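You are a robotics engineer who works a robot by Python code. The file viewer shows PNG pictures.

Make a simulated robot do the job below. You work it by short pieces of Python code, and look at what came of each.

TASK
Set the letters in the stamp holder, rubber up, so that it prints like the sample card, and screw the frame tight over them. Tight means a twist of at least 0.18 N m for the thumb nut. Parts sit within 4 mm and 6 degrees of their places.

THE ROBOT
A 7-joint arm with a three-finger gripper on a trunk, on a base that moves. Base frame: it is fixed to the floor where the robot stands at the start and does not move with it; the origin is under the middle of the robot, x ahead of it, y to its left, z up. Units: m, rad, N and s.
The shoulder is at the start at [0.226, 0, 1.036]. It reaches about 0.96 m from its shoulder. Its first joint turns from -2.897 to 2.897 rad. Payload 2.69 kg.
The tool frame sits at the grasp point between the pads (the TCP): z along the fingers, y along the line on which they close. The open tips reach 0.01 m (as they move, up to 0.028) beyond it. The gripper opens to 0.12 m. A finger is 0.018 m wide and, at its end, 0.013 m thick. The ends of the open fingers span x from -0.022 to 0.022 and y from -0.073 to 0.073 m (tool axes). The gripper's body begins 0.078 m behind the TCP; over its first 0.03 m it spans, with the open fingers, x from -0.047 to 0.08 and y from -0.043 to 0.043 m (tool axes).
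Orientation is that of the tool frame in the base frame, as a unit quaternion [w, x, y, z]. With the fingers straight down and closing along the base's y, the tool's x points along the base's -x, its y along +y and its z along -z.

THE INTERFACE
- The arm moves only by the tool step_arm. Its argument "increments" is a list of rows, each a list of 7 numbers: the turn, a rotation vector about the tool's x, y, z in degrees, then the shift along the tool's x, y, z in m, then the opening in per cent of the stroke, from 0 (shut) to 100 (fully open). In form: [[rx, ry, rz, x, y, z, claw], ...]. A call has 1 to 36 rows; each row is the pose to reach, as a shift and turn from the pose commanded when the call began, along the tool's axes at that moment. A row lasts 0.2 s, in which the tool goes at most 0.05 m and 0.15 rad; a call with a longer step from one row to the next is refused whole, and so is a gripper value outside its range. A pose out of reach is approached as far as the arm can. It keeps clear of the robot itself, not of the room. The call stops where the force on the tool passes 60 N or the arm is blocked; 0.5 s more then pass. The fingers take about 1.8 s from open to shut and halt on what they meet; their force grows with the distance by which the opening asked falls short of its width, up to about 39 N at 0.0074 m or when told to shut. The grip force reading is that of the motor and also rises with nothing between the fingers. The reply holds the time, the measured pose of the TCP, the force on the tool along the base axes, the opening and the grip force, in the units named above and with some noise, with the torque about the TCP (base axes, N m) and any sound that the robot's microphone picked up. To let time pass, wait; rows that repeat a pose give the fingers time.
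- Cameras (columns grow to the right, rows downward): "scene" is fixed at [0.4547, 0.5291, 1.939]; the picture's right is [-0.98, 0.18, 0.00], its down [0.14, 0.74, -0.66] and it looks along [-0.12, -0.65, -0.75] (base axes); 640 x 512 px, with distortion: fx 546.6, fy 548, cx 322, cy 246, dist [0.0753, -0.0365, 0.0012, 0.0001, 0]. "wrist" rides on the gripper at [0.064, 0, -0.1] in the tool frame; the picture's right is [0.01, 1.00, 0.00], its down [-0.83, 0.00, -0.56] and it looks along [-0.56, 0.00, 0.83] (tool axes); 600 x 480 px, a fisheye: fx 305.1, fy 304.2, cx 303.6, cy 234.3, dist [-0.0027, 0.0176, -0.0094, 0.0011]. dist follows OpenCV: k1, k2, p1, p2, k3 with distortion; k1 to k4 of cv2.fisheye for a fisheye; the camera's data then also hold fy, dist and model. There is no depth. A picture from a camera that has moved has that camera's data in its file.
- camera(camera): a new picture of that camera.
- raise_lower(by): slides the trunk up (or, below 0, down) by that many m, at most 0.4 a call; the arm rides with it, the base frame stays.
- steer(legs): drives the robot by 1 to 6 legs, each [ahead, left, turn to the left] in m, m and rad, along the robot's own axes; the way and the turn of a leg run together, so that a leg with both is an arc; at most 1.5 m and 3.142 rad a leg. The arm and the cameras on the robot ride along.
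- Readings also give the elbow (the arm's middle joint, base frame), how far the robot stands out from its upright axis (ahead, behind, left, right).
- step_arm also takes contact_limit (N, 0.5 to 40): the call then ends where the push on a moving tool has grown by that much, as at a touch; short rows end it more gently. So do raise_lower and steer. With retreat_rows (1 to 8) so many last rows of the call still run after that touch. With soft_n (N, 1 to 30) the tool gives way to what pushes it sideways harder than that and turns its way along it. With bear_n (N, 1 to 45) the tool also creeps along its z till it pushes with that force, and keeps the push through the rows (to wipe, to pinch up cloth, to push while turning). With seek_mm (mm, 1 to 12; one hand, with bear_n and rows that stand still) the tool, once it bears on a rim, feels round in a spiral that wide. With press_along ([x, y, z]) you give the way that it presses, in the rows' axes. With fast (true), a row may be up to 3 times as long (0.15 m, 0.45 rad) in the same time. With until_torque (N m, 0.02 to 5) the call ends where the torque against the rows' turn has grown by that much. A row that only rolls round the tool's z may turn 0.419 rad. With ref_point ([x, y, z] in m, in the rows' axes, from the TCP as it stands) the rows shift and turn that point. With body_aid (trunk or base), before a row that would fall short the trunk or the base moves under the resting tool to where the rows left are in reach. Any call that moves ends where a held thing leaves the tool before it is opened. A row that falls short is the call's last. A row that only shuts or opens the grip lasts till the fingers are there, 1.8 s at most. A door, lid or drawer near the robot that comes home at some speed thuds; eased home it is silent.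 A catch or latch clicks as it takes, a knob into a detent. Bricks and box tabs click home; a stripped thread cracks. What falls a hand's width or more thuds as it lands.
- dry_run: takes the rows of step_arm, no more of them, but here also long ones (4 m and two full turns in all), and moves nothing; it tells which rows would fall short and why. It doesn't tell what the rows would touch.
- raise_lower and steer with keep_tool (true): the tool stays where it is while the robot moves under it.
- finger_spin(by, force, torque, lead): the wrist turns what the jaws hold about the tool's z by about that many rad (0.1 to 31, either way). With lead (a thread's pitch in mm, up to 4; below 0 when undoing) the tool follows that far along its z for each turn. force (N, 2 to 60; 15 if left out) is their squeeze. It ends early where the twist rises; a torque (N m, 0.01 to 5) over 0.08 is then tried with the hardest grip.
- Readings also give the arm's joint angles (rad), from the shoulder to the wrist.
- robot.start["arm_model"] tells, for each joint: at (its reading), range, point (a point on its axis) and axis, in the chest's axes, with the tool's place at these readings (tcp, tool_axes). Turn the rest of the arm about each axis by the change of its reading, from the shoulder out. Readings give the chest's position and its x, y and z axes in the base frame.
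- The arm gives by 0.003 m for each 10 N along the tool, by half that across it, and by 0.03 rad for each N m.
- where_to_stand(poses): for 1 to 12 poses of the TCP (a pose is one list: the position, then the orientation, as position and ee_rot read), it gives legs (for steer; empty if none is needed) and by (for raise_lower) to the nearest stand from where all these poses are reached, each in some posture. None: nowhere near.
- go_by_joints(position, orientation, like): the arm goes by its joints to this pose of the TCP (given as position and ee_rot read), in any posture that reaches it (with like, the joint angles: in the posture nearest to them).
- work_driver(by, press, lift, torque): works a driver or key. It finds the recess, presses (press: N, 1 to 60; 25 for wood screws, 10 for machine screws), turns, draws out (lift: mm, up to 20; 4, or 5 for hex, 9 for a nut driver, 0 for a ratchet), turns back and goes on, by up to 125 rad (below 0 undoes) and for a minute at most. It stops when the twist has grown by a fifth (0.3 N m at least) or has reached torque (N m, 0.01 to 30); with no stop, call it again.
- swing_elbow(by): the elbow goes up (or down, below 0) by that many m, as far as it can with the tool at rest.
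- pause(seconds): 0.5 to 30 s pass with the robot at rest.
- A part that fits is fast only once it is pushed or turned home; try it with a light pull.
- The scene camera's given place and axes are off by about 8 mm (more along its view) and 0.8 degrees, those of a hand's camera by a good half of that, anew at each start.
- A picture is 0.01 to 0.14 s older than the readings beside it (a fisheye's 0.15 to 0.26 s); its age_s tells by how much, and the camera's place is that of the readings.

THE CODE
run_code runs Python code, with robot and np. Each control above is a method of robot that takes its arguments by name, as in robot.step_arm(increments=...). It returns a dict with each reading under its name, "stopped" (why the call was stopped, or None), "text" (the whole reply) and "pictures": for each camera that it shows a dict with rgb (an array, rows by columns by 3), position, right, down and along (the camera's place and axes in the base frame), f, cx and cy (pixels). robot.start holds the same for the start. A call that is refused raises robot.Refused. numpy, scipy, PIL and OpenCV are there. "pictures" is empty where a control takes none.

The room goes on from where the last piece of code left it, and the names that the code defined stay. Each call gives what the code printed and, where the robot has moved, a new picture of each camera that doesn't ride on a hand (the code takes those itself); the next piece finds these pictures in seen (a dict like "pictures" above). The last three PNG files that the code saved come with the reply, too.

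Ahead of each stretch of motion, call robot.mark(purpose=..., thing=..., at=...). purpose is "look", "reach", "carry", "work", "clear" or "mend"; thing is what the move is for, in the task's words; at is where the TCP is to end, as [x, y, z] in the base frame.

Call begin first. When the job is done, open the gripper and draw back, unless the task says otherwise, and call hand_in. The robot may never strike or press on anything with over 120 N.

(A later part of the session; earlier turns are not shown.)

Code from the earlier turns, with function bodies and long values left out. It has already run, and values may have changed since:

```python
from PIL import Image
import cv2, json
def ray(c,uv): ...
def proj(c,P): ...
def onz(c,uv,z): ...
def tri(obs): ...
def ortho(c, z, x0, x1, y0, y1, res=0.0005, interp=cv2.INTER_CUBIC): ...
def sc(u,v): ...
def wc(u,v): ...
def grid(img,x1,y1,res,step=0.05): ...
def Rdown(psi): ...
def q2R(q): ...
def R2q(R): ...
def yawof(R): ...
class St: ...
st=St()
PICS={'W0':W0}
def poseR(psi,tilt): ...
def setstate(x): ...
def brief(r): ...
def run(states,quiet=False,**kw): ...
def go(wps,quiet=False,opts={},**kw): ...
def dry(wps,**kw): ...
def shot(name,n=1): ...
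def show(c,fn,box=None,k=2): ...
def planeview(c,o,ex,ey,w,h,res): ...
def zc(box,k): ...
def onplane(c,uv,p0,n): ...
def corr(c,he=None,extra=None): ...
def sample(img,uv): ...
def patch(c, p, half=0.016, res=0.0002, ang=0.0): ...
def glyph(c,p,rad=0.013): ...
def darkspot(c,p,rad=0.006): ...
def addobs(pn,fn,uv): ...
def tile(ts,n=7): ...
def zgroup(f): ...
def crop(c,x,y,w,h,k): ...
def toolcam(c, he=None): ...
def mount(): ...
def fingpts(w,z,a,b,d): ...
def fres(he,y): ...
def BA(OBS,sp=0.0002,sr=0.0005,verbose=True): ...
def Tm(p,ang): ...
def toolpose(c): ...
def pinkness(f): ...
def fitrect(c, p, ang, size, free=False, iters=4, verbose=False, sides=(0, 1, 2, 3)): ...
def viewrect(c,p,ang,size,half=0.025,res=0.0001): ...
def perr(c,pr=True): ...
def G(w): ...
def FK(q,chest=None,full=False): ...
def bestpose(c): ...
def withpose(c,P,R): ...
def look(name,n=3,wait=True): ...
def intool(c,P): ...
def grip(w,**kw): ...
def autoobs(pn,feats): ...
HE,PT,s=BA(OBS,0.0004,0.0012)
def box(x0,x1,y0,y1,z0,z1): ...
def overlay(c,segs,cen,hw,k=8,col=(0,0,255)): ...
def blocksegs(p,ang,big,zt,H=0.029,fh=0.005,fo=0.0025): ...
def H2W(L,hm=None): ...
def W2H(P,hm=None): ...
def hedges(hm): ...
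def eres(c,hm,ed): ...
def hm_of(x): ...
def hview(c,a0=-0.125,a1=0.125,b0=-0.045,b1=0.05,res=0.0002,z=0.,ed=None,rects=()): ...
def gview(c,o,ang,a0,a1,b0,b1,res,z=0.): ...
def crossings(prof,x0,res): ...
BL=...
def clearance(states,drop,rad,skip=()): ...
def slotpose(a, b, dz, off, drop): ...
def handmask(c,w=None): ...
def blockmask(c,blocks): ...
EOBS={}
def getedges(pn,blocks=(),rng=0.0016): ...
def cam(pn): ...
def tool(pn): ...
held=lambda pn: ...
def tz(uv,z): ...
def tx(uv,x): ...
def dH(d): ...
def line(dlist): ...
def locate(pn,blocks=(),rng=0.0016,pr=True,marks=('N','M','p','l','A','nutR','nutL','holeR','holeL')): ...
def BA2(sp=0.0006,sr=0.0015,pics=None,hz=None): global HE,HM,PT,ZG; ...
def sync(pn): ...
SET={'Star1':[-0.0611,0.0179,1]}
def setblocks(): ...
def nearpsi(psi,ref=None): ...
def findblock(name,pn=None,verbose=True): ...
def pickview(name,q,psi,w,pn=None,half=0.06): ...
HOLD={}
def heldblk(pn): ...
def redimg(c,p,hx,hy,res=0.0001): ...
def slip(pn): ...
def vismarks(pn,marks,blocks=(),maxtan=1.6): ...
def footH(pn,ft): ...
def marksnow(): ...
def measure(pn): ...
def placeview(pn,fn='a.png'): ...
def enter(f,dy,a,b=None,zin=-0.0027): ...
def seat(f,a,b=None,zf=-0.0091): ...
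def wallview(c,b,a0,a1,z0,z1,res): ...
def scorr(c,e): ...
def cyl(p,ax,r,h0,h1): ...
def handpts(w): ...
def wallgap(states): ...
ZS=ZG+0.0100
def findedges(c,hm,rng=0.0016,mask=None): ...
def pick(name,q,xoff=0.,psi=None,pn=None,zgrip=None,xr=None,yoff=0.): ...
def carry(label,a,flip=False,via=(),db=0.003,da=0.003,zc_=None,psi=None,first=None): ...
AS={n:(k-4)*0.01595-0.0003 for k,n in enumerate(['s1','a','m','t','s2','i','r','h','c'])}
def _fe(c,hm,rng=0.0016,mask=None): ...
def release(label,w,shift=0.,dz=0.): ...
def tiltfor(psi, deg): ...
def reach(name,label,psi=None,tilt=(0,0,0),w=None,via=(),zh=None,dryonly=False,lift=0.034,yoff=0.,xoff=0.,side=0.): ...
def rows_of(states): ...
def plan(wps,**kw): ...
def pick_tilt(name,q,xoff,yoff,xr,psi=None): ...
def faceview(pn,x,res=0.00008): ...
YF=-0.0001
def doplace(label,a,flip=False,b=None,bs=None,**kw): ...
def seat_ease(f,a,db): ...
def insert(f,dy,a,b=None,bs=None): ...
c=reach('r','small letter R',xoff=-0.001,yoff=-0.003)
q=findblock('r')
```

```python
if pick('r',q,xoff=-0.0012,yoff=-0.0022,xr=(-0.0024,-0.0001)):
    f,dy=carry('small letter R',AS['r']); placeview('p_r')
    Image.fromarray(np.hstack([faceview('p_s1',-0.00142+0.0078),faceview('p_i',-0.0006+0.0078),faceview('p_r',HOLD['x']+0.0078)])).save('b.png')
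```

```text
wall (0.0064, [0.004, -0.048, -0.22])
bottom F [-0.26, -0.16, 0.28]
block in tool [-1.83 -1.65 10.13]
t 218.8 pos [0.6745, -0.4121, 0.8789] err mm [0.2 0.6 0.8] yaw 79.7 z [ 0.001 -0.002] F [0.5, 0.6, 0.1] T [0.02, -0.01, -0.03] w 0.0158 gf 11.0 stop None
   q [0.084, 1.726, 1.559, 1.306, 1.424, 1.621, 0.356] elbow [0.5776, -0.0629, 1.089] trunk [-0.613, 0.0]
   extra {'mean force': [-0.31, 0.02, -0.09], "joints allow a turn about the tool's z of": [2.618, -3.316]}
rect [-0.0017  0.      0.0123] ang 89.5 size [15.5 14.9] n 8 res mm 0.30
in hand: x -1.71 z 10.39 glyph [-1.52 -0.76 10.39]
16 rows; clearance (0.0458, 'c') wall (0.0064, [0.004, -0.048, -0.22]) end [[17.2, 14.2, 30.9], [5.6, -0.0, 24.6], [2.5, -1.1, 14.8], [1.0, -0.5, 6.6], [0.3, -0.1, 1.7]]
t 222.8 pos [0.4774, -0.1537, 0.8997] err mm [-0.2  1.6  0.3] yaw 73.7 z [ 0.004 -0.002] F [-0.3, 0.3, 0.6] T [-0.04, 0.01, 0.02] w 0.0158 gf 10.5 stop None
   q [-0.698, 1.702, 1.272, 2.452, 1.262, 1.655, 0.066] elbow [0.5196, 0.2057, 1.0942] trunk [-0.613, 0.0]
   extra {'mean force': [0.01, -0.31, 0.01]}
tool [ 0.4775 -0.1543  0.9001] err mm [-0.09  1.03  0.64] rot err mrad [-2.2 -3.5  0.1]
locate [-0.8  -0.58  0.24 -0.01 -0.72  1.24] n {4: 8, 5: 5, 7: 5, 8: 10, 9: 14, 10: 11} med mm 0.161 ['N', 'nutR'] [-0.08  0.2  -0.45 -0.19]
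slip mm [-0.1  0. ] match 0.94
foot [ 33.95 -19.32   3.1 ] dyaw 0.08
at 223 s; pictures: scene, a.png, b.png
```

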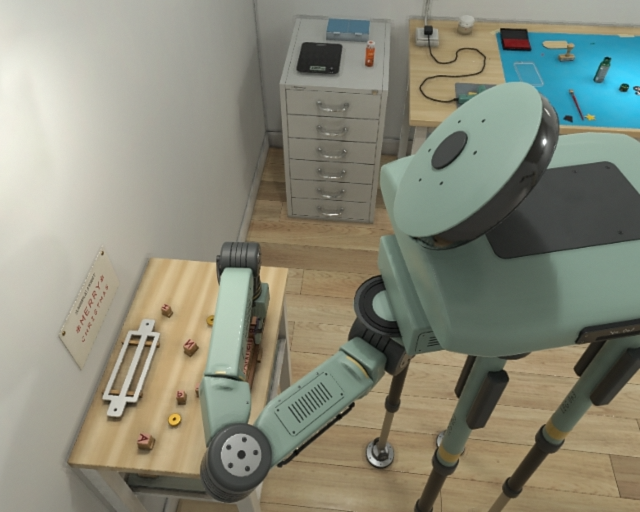

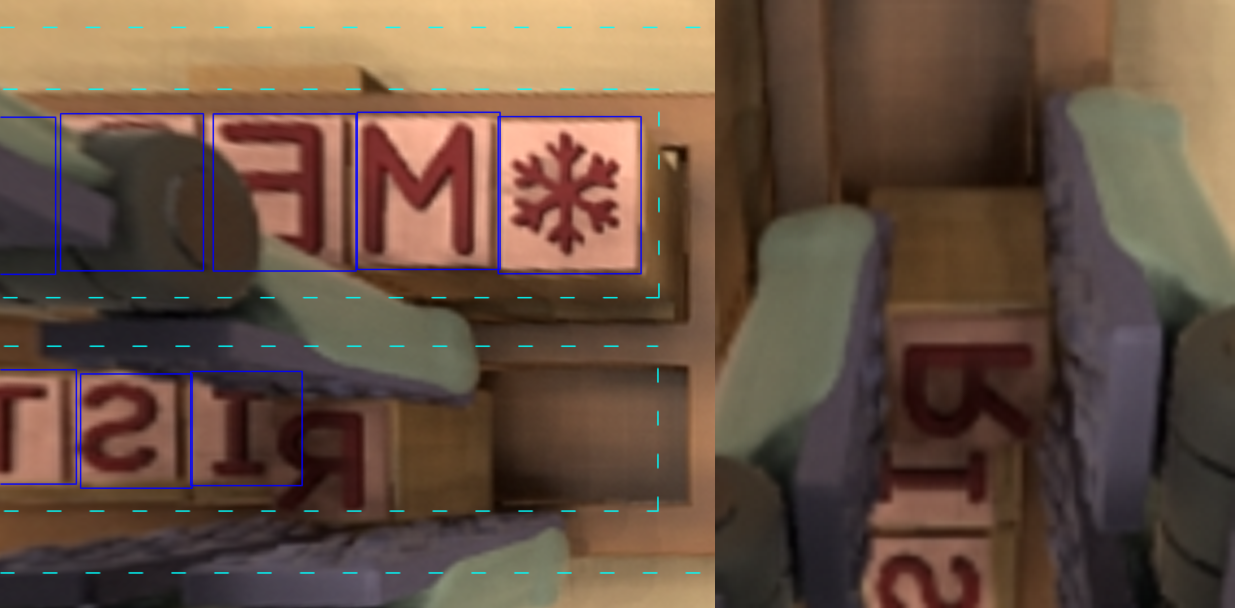

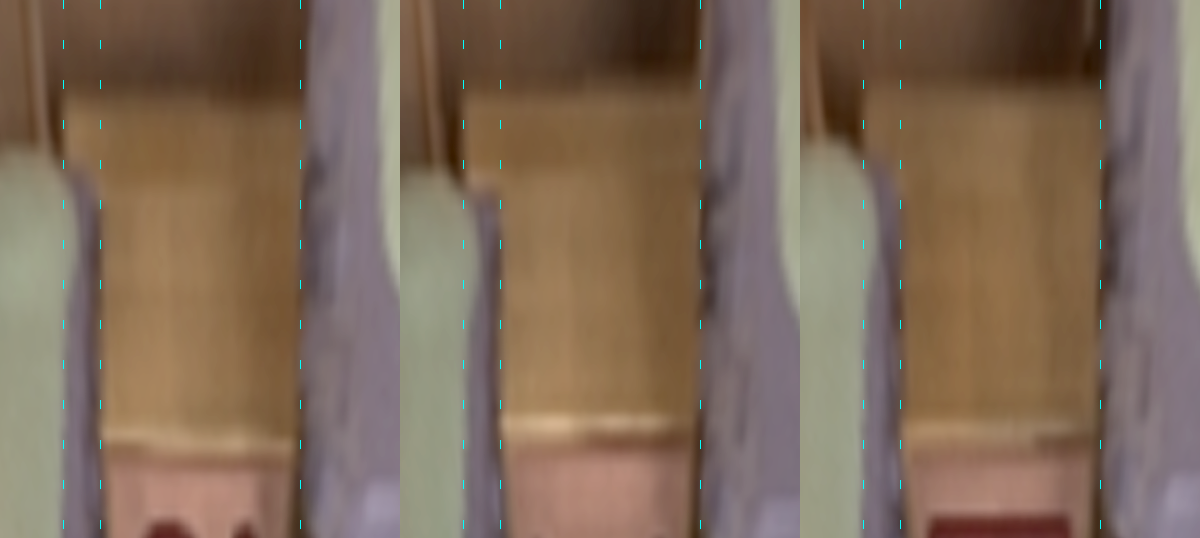

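```python
ok,f,dy=insert(f,0.,0.0308,b=-0.01495,bs=-0.01495); print(ok)
```

```text
enter F [-0.41, -0.21, 0.31] w 0.0158
locate [-0.34 -1.2   0.25  0.11 -1.87  2.51] n {4: 7, 5: 5, 7: 5, 8: 16, 9: 24, 10: 12} med mm 0.111 ['N', 'nutR'] [-0.36  0.24 -0.42 -0.11]
slip mm [-0.1  0. ] match 0.94
foot [ 30.22 -15.    -3.66] dyaw 0.14
F holder [ 0.32 -0.34  0.31]
seat F [-0.08, 0.32, -0.04] w 0.0158
locate [-0.57 -1.    0.12 -0.03 -1.7   2.63] n {4: 7, 5: 4, 7: 5, 8: 10, 9: 25, 10: 11} med mm 0.114 ['N', 'nutR'] [-0.11  0.33 -0.51 -0.05]
slip mm [-0.1  0. ] match 0.94
foot [ 31.08 -14.67  -7.86] dyaw 0.15
True
at 226 s; pictures: scene, a.png
```

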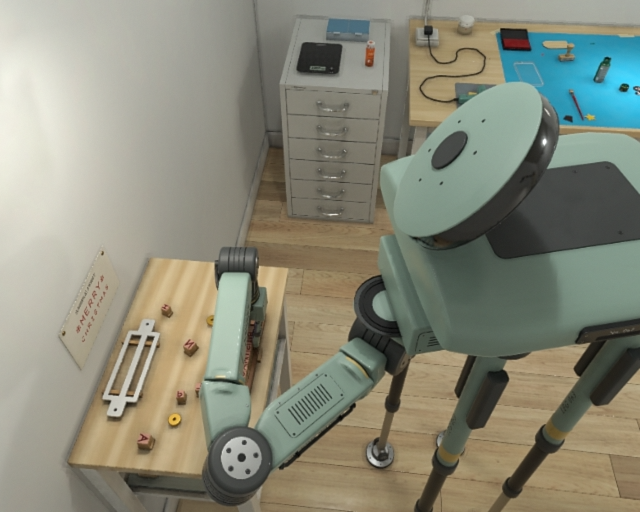

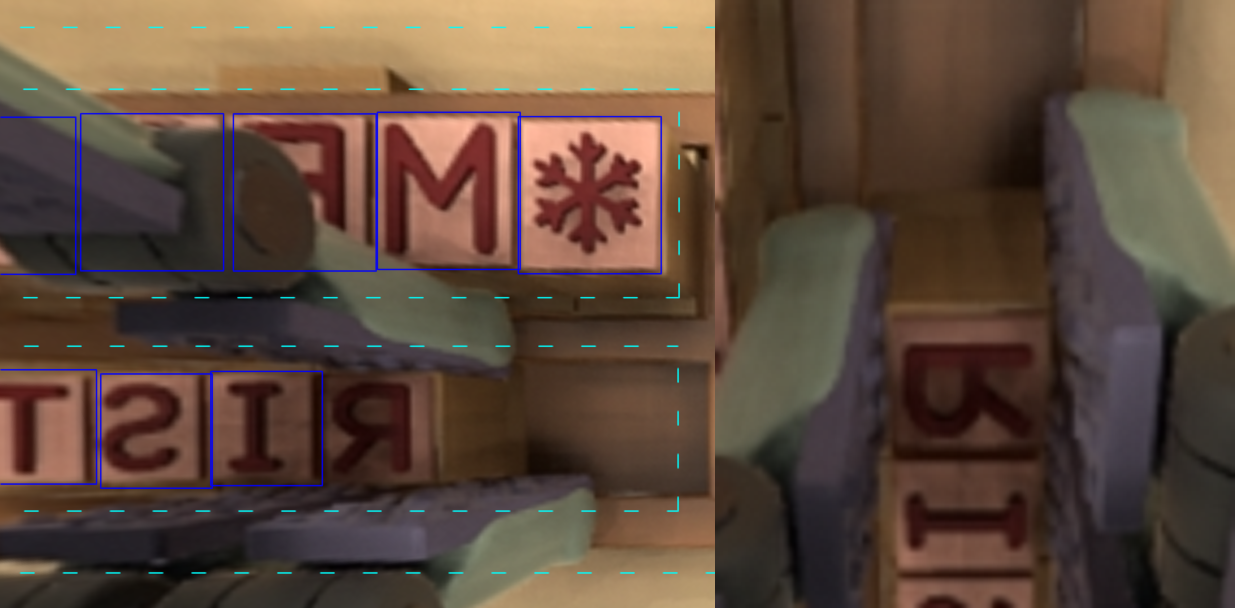

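```python
def release(label,w,shift=0.,dz=0.,da=0.):
    robot.mark(purpose='clear',thing=label,at=list(st.p+[0,0,0.035]))
    x=np.r_[st.p+dH([da,shift,dz]),st.psi,st.tilt,G(w)]; pre=[np.r_[x[:7],st.g]] if dz<-0.0004 else []
    r=run(pre+[x],quiet=True)
    pn='r_'+HOLD['name']; c=look(pn,wait=False); print('released w',r['gripper_width'],'gf',r['gripper_force'],'F',r['force']); locate(pn,heldblk(pn)+setblocks(),marks=marksnow(),pr=False)
    tp,tR=tool(pn); st.p=tp-[0.0003,0,0.0006]
    hx,hy=(0.0088,0.0095) if HOLD['big'] else (0.0066,0.0068)
    zt=tp[2]-ZS; a_=redimg(toolcam(PICS['c_'+HOLD['name']]),[HOLD['x'],0,HOLD['z']],hx,hy); b_=redimg(toolcam(c),[HOLD['x'],0,zt],hx+0.004,hy+0.003)
    m=cv2.matchTemplate(b_,a_,cv2.TM_CCOEFF_NORMED); i,j=np.unravel_index(m.argmax(),m.shape)
    L=W2H(tp+tR.apply([HOLD['x']+i*1e-4-0.004,YF+j*1e-4-0.003,zt])); print('set at',np.round(L*1e3,2),'match %.2f'%m.max(),'tool',np.round(W2H(tp)*1e3,2))
    SET[HOLD['name']]=[L[0],L[1],HOLD['big']]; BL.pop(HOLD['name'],None); return pn
pn=release('small letter R',0.0178,dz=-0.0008,shift=-0.0001,da=-0.0002)
c=reach('h','small letter H',xoff=-0.001); q=findblock('h')
Image.fromarray(pickview('h',q,st.psi,0.029)).save('b.png'); show(c,'a.png',k=1.6)
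```

```text
released w 0.017 gf 0.2 F [-0.7, -0.6, 0.2]
set at [ 31.33 -14.79  22.17] match 0.93 tool [ 32.74 -14.44  32.26]
11 rows; wall gap (0.0481, [-0.029, -0.043, -0.078]) start [(0.0, 1.6, 17.8), (0.0, 8.6, 17.8), (0.0, 20.4, 17.8), (7.4, 31.8, 18.2), (33.3, 36.0, 19.5)]
t 230.8 pos [0.6685, -0.2706, 0.9196] err mm [-0.3  0.9  0.6] yaw 50.7 z [-0.004  0.   ] F [0.0, 0.5, -1.0] T [0.01, -0.02, -0.03] w 0.0275 gf 0.0 stop None
   q [-0.304, 1.712, 1.398, 1.682, 1.408, 1.728, 0.853] elbow [0.5758, 0.074, 1.0931] trunk [-0.613, 0.0]
   extra {'mean force': [0.01, 0.04, -0.22]}
tool [ 0.6688 -0.2702  0.9195] err mm [0.   1.26 0.5 ] rot err mrad [1.  2.2 1. ]
rect [ 0.6697 -0.2705  0.8666] ang -36.5 size [15.5 14.9] n 16 res mm 0.27
h moved from map by mm [-0.4  0.3] deg 2.9
at 231 s; pictures: scene, b.png, a.png
```

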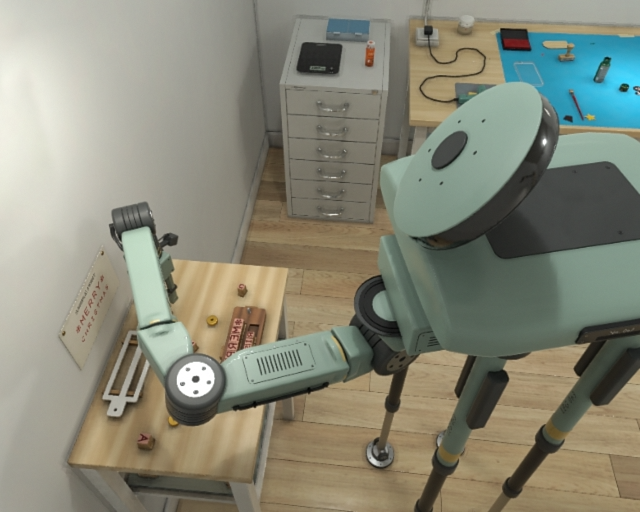

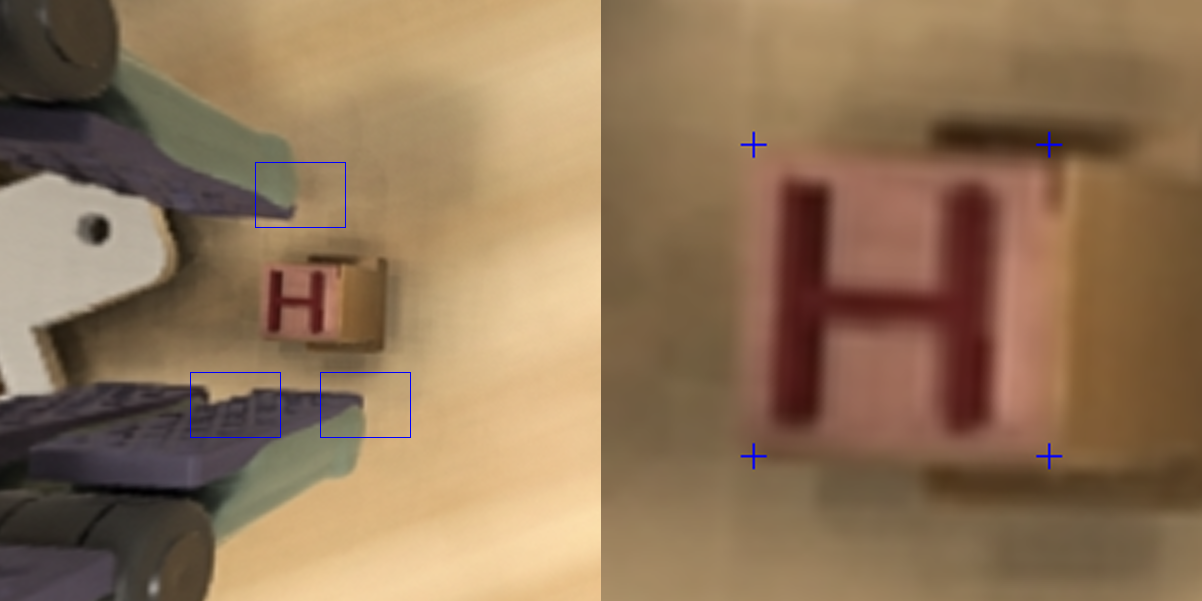

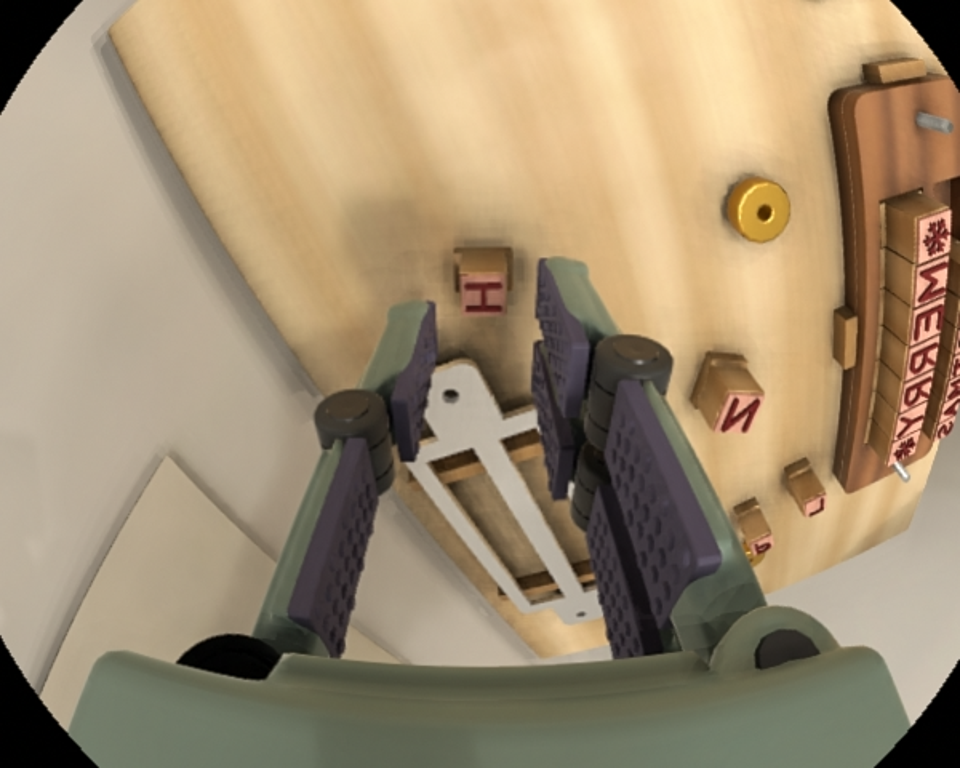

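```python
if pick('h',q,xoff=-0.0012,psi=51.2,xr=(-0.0024,-0.0001)):
    ok,f,dy=doplace('small letter H',0.0467,b=-0.01495,bs=-0.0150)
```

```text
wall (0.0478, [-0.029, -0.043, -0.078])
bottom F [-0.43, 0.21, -0.13]
block in tool [-2.17  1.87 10.44]
t 233.7 pos [0.6698, -0.2736, 0.8789] err mm [ 0.9 -1.   0.4] yaw 51.2 z [-0.003  0.001] F [0.5, 0.0, 0.1] T [0.02, 0.0, -0.02] w 0.0157 gf 11.0 stop None
   q [-0.302, 1.66, 1.445, 1.702, 1.464, 1.686, 0.838] elbow [0.5787, 0.0721, 1.068] trunk [-0.613, 0.0]
   extra {'mean force': [0.12, 0.14, -0.08], "joints allow a turn about the tool's z of": [2.094, -4.014]}
rect [-0.0021  0.      0.0123] ang 89.5 size [15.5 14.9] n 8 res mm 0.26
in hand: x -2.14 z 10.42 glyph [-1.16 -0.18 10.42]
14 rows; clearance (0.0493, 'N') wall (0.0478, [-0.029, -0.043, -0.078]) end [[8.0, 12.5, 30.0], [4.3, -0.8, 23.1], [2.2, -1.0, 13.6], [0.9, -0.5, 6.1], [0.2, -0.1, 1.6]]
t 237.3 pos [0.4734, -0.1711, 0.8993] err mm [ 0.3 -0.3 -0.2] yaw 73.6 z [0.002 0.001] F [1.2, -0.5, 0.1] T [-0.01, 0.03, 0.01] w 0.0157 gf 11.1 stop None
   q [-0.663, 1.806, 1.304, 2.428, 1.218, 1.564, 0.059] elbow [0.5203, 0.1866, 1.1281] trunk [-0.613, 0.0]
   extra {'mean force': [0.04, 0.28, 0.15]}
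tool [ 0.4739 -0.1704  0.9   ] err mm [0.82 0.45 0.5 ] rot err mrad [ 0.5 -0.9 -1.5]
locate [-1.05 -1.1   0.32  0.18 -0.9   1.39] n {4: 3, 7: 5, 8: 11, 9: 21} med mm 0.116 ['N', 'nutR'] [-0.22  0.31 -0.37 -0.11]
slip mm [0.1 0. ] match 0.97
foot [ 50.62 -18.51   3.05] dyaw -0.01
enter F [-0.49, 0.18, -0.09] w 0.0157
locate [-0.05 -1.26  0.27  0.16 -1.51  1.97] n {4: 3, 5: 1, 7: 5, 8: 17, 9: 23} med mm 0.080 ['N', 'nutR'] [-0.21  0.26 -0.42 -0.11]
slip mm [0.1 0. ] match 0.97
foot [ 46.   -14.69  -3.05] dyaw -0.02
F holder [-0.04 -0.52 -0.09]
seat F [0.2, 0.41, 3.29] w 0.0157
locate [-0.7  -1.01 -0.07  0.38 -0.8   1.88] n {4: 3, 7: 5, 8: 11, 9: 26} med mm 0.112 ['N', 'nutR'] [-0.22  0.22 -0.45 -0.24]
slip mm [0.1 0. ] match 0.98
foot [ 46.51 -14.87  -8.17] dyaw -0.02
OK
at 241 s; pictures: scene, a.png
```

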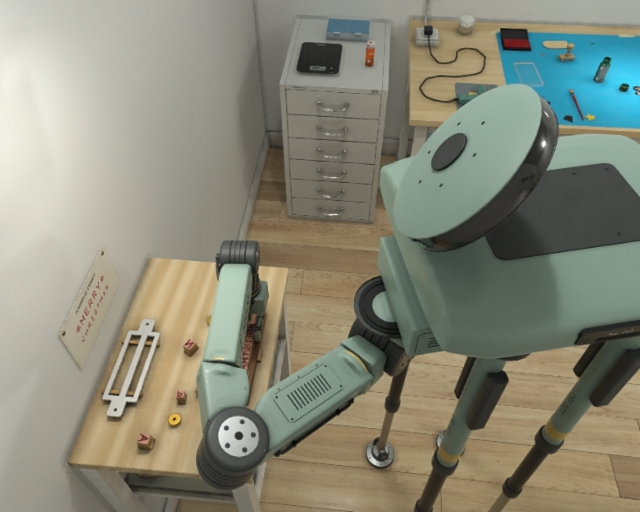

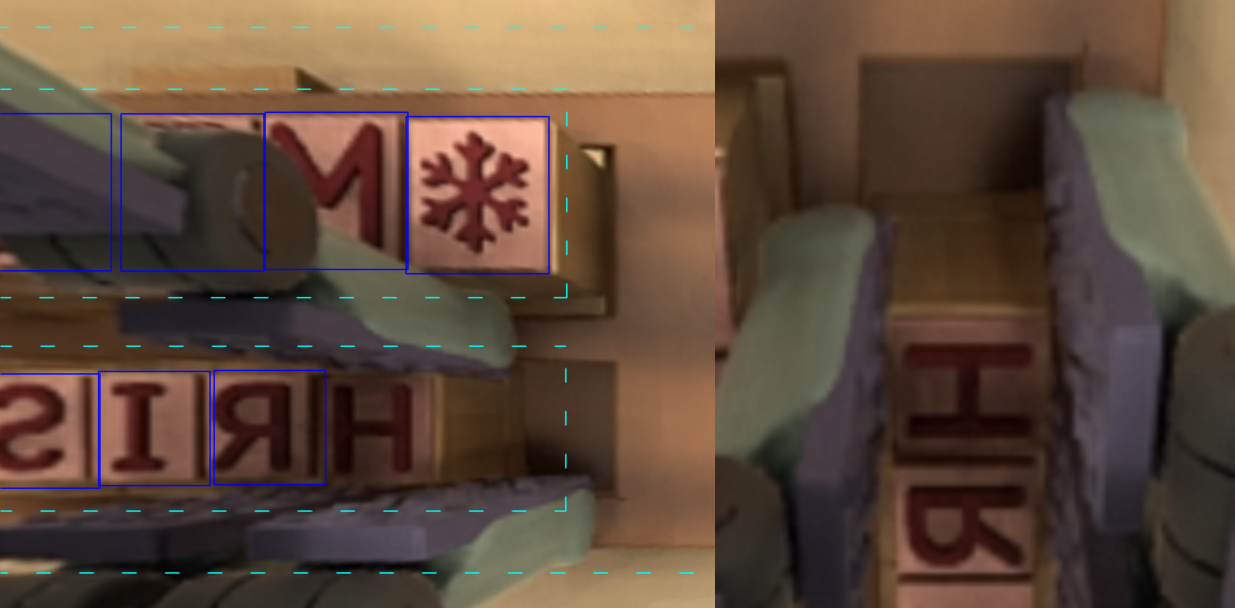

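```python
pn=release('small letter H',0.0178,dz=0.0003)
c=reach('c','small letter C',xoff=-0.001); q=findblock('c')
Image.fromarray(pickview('c',q,st.psi,0.029)).save('b.png'); show(c,'a.png',k=1.6)
```

```text
released w 0.017 gf 0.1 F [0.4, -0.1, -0.2]
set at [ 46.43 -14.85  22.17] match 0.95 tool [ 48.69 -15.56  32.11]
14 rows; wall gap (0.1807, [0.081, -0.016, -0.09]) start [(0.0, 1.8, 17.8), (0.0, 9.6, 17.8), (0.0, 22.5, 17.8), (4.0, 33.4, 18.1), (15.5, 36.3, 19.1)]
t 245.5 pos [0.4934, -0.2979, 0.921] err mm [2.2 0.2 2. ] yaw 143.3 z [-0.001 -0.002] F [-0.4, 0.3, 0.3] T [-0.04, -0.03, 0.01] w 0.0284 gf 0.0 stop None
   q [-0.269, 1.873, 1.398, 2.108, 1.223, 1.559, -1.223] elbow [0.5657, 0.0564, 1.1488] trunk [-0.613, 0.0]
   extra {'mean force': [-0.21, 0.02, 0.27]}
tool [ 0.4932 -0.2972  0.9206] err mm [1.94 0.91 1.64] rot err mrad [-0.7  0.   1. ]
rect [ 0.4912 -0.2973  0.8666] ang 54.6 size [15.5 14.9] n 16 res mm 0.29
c moved from map by mm [0.1 0.2] deg 1.4
at 245 s; pictures: scene, b.png, a.png
```

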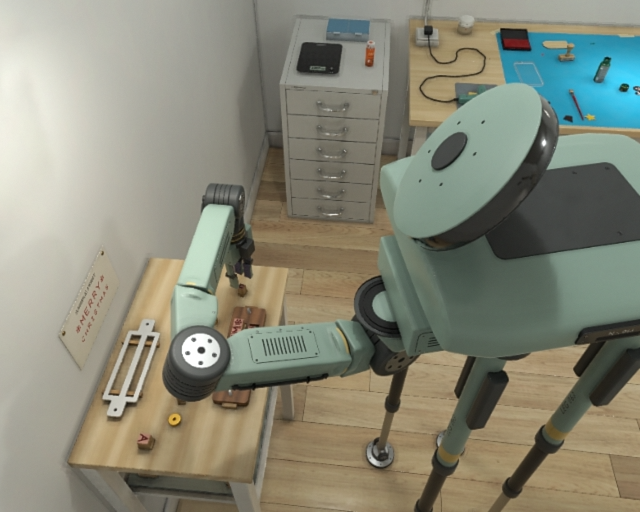

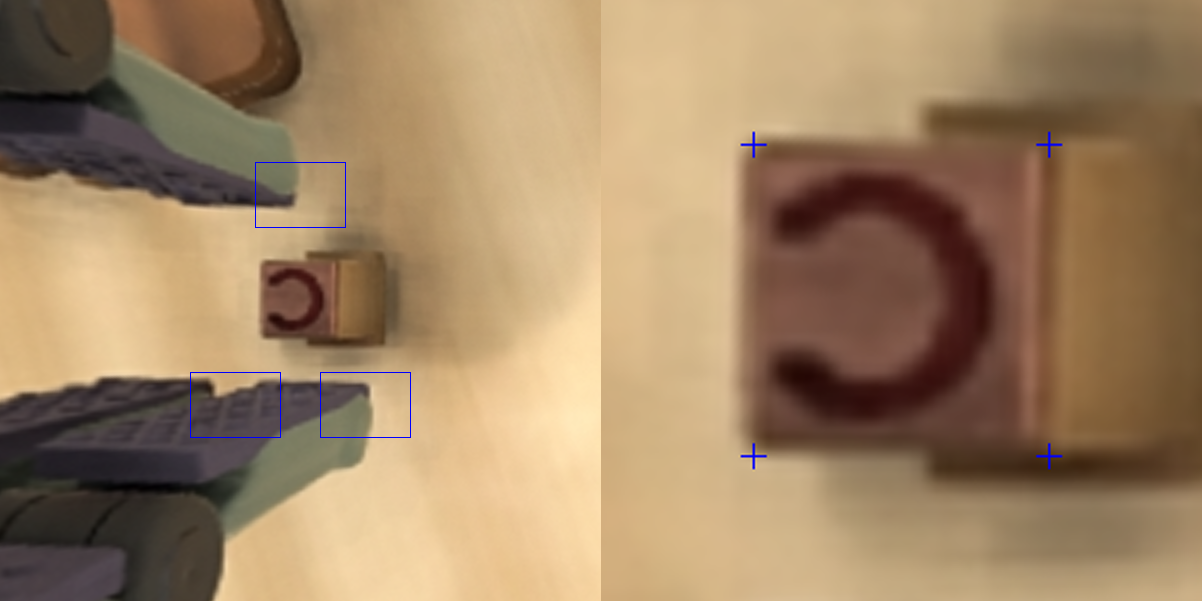

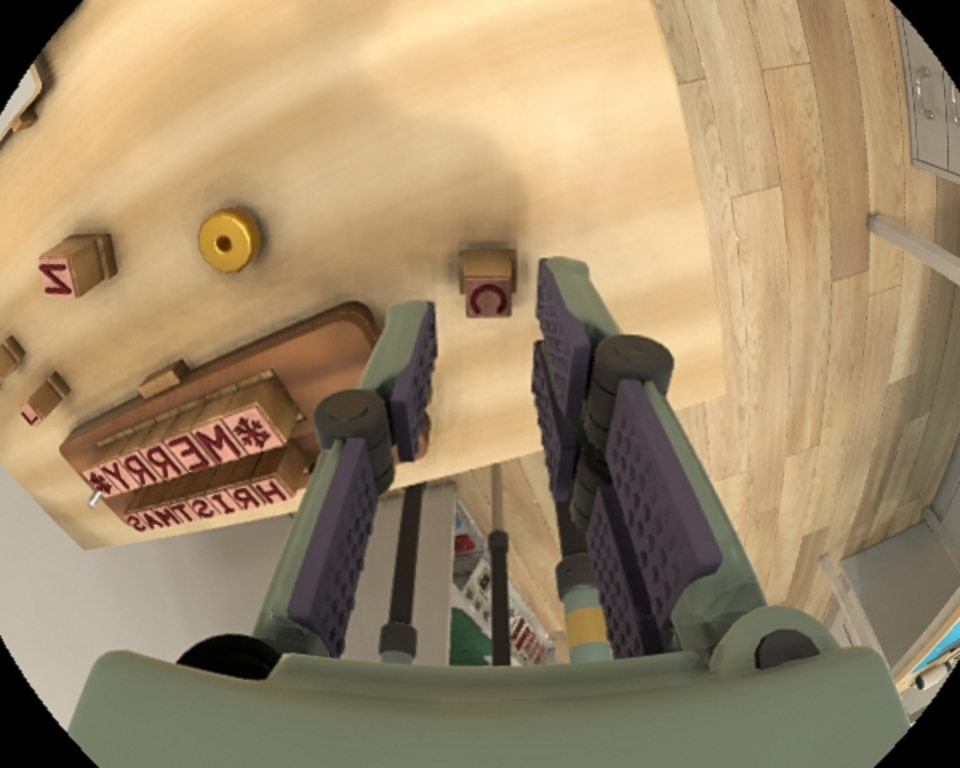

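```python
if pick('c',q,xoff=-0.0012,psi=143.8,xr=(-0.0024,-0.0001)):
    f,dy=carry('small letter C',0.0632); pn='p_c'; placeview(pn); Image.fromarray(hview(cam(pn),0.0,0.125,res=0.00013,ed=EOBS[pn])).save('b.png')
```

```text
wall (0.1809, [0.081, -0.016, -0.09])
bottom F [-0.06, 0.04, -0.39]
block in tool [-1.02 -0.58  9.6 ]
t 248.3 pos [0.4912, -0.2977, 0.8782] err mm [1.  1.2 0.8] yaw 143.7 z [ 0. -0.] F [1.0, 0.7, -0.7] T [-0.03, 0.03, -0.02] w 0.016 gf 10.7 stop None
   q [-0.257, 1.833, 1.489, 2.143, 1.307, 1.496, -1.255] elbow [0.5718, 0.0525, 1.1295] trunk [-0.613, 0.0]
   extra {'mean force': [0.12, -0.04, -0.02], "joints allow a turn about the tool's z of": [4.189, -1.745]}
rect [-0.0011  0.      0.0118] ang 89.3 size [15.5 14.9] n 8 res mm 0.33
in hand: x -1.12 z 9.86 glyph [0.21 0.43 9.86]
17 rows; clearance (0.1223, 'N') wall (0.1813, [0.081, -0.016, -0.09]) end [[11.1, 1.1, 30.9], [5.0, -1.3, 24.7], [2.5, -1.1, 14.8], [1.0, -0.5, 6.7], [0.3, -0.1, 1.7]]
t 252.7 pos [0.4712, -0.1862, 0.8992] err mm [ 2.5 -0.5  0.3] yaw 74.1 z [-0.002 -0.001] F [-0.3, 0.2, -0.3] T [0.0, 0.02, -0.01] w 0.016 gf 10.9 stop None
   q [-0.574, 1.688, 1.278, 2.41, 1.271, 1.676, -0.017] elbow [0.5437, 0.1645, 1.0868] trunk [-0.613, 0.0]
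   extra {'mean force': [0.0, -0.27, -0.14]}
tool [ 0.4709 -0.1863  0.8993] err mm [ 2.17 -0.63  0.39] rot err mrad [-0.3  1.4  2.1]
locate [-0.63 -0.27 -0.05  0.22 -0.73  1.54] n {8: 16, 9: 24} med mm 0.094 ['N', 'nutR'] [-0.27  0.16 -0.46 -0.01]
slip mm [0. 0.] match 0.97
foot [ 66.83 -16.87   2.56] dyaw 0.21
at 253 s; pictures: scene, a.png, b.png
```

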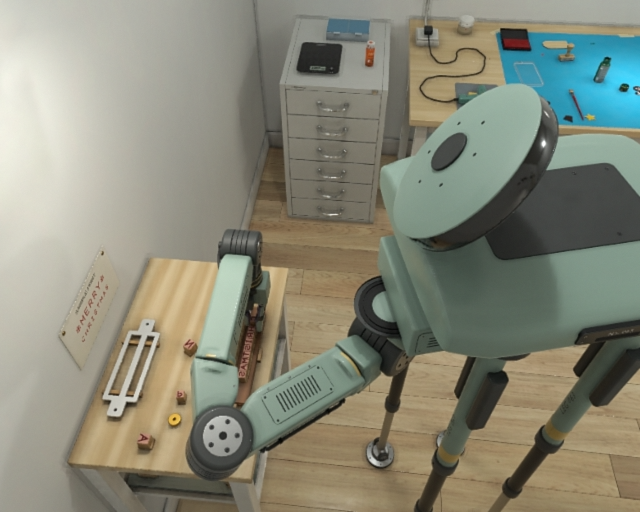

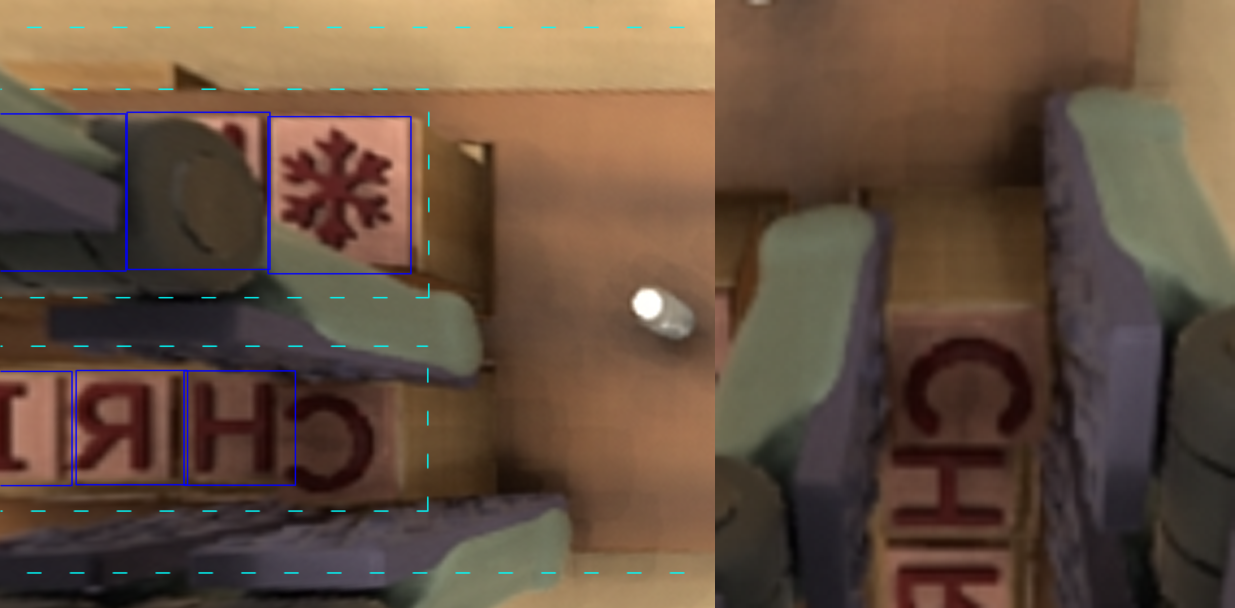

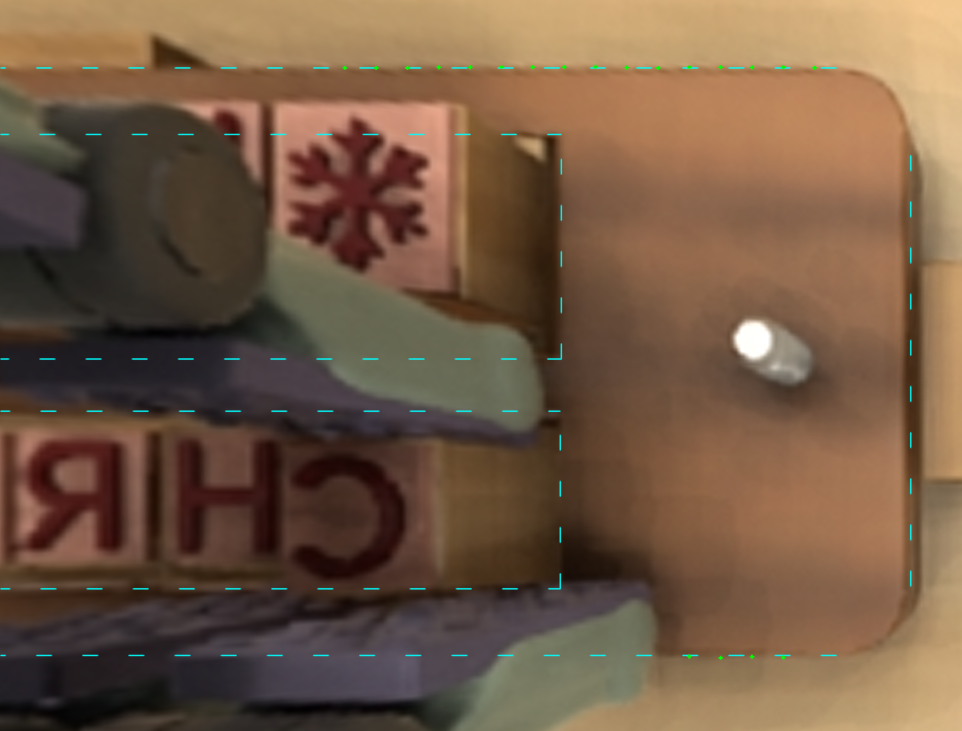

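```python
ok,f,dy=insert(f,0.,0.0631,b=-0.01495,bs=-0.01495); print(ok)
```

```text
enter F [0.58, -0.2, -0.14] w 0.016
locate [-0.36 -0.45  0.21 -0.02 -0.3   2.76] n {8: 14, 9: 25} med mm 0.083 ['nutR'] [-0.57  0.02]
slip mm [0. 0.] match 0.97
foot [ 62.46 -15.33  -2.96] dyaw 0.24
F holder [ 0.03  0.61 -0.14]
seat F [-0.44, -0.09, -0.02] w 0.016
locate [-0.84 -0.51  0.14 -0.03 -0.14  2.2 ] n {8: 12, 9: 26} med mm 0.098 ['nutR'] [-0.48  0.01]
slip mm [0. 0.] match 0.96
foot [ 63.48 -15.01  -8.11] dyaw 0.24
True
at 256 s; pictures: scene, a.png
```

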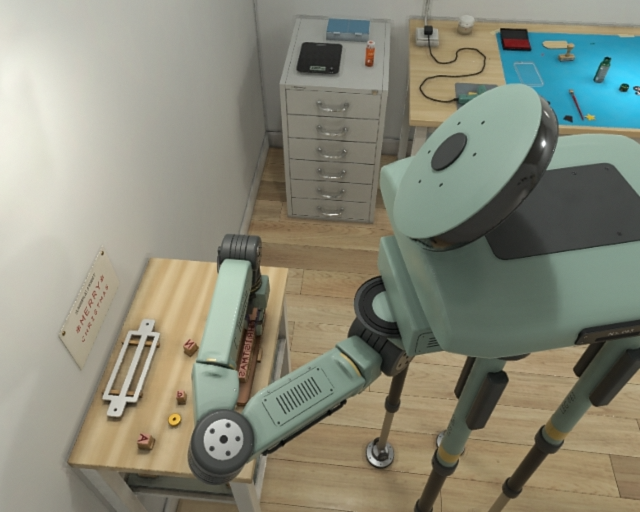

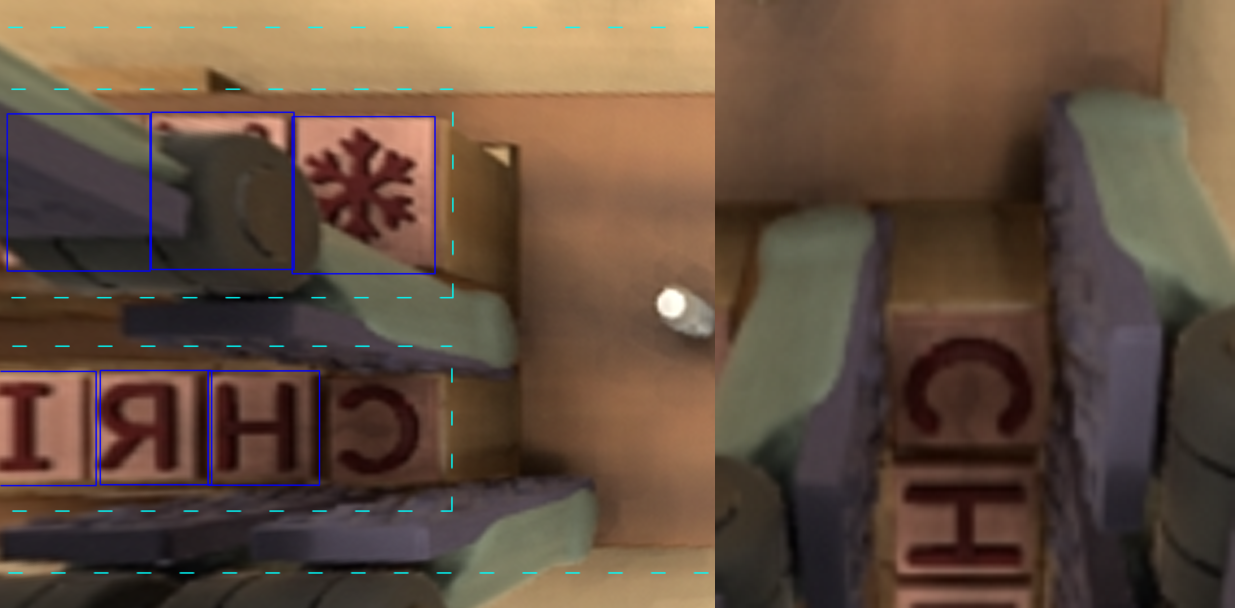

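```python
pn=release('small letter C',0.0178,dz=-0.0005)
fo=(PT['holeL']+PT['holeR'])/2; dv=PT['holeR']-PT['holeL']; fang=np.degrees(np.arctan2(dv[1],dv[0]))+90
print(np.round(W2H(fo),4),fang)
hv=np.r_[(fo+dH([0,-0.004,0]))[:2],0.908]
wp=[dict(p=st.p+[0,0,0.004],v=0.006),dict(p=st.p+[0,0,0.024],v=0.013),dict(p=st.p+[0,0,0.037],v=0.018),dict(p=hv+dH([0.01,-0.03,0.014]),psi=fang+90,g=G(0.082)),dict(p=hv,v=0.015)]
S=plan(wp,acc=0.55); print(len(S),wallgap(S),clearance(S,0.028,0.05),[(round(float(np.hypot(*(s_[:2]-st.p[:2]))*1e3),1),round(float((s_[2]-st.p[2])*1e3),1),round(float(s_[7]*1.2),1)) for s_ in S[:6]])
robot.mark(purpose='reach',thing='frame',at=[fo[0],fo[1],0.874])
run(S,quiet=True); c=look('h_frame',4); brief(st.last); perr(c); show(c,'a.png')
show(robot.camera(camera='scene')['pictures']['scene'],'b.png',(10,250,300,480),4)
```

```text
released w 0.0173 gf 0.1 F [-0.1, -0.9, 0.8]
set at [ 63.61 -14.95  22.17] match 0.96 tool [ 64.63 -15.15  31.93]
[-0.0516  0.2302 -0.0012] -16.176417121249628
13 (0.0093, [0.009, -0.061, -0.025]) (0.0239, 'N') [(0.0, 1.9, 17.8), (0.0, 10.0, 17.8), (0.1, 23.3, 17.8), (12.7, 33.9, 21.2), (46.1, 36.5, 30.3), (86.0, 36.0, 41.1)]
t 260.4 pos [0.7368, -0.1379, 0.907] err mm [-0.3  1.7 -1. ] yaw 73.8 z [ 0.001 -0.004] F [-0.3, -0.6, -0.7] T [0.0, 0.01, 0.0] w 0.0818 gf 0.1 stop None
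   q [-0.572, 1.696, 1.415, 1.653, 1.431, 1.712, 0.752] elbow [0.5455, 0.164, 1.0859] trunk [-0.613, 0.0]
   extra {'mean force': [-0.11, -0.31, -0.24]}
tool [ 0.7372 -0.1384  0.9074] err mm [ 0.07  1.28 -0.57] rot err mrad [-3.1 -0.5 -0.2]
at 260 s; pictures: scene, a.png, b.png
```

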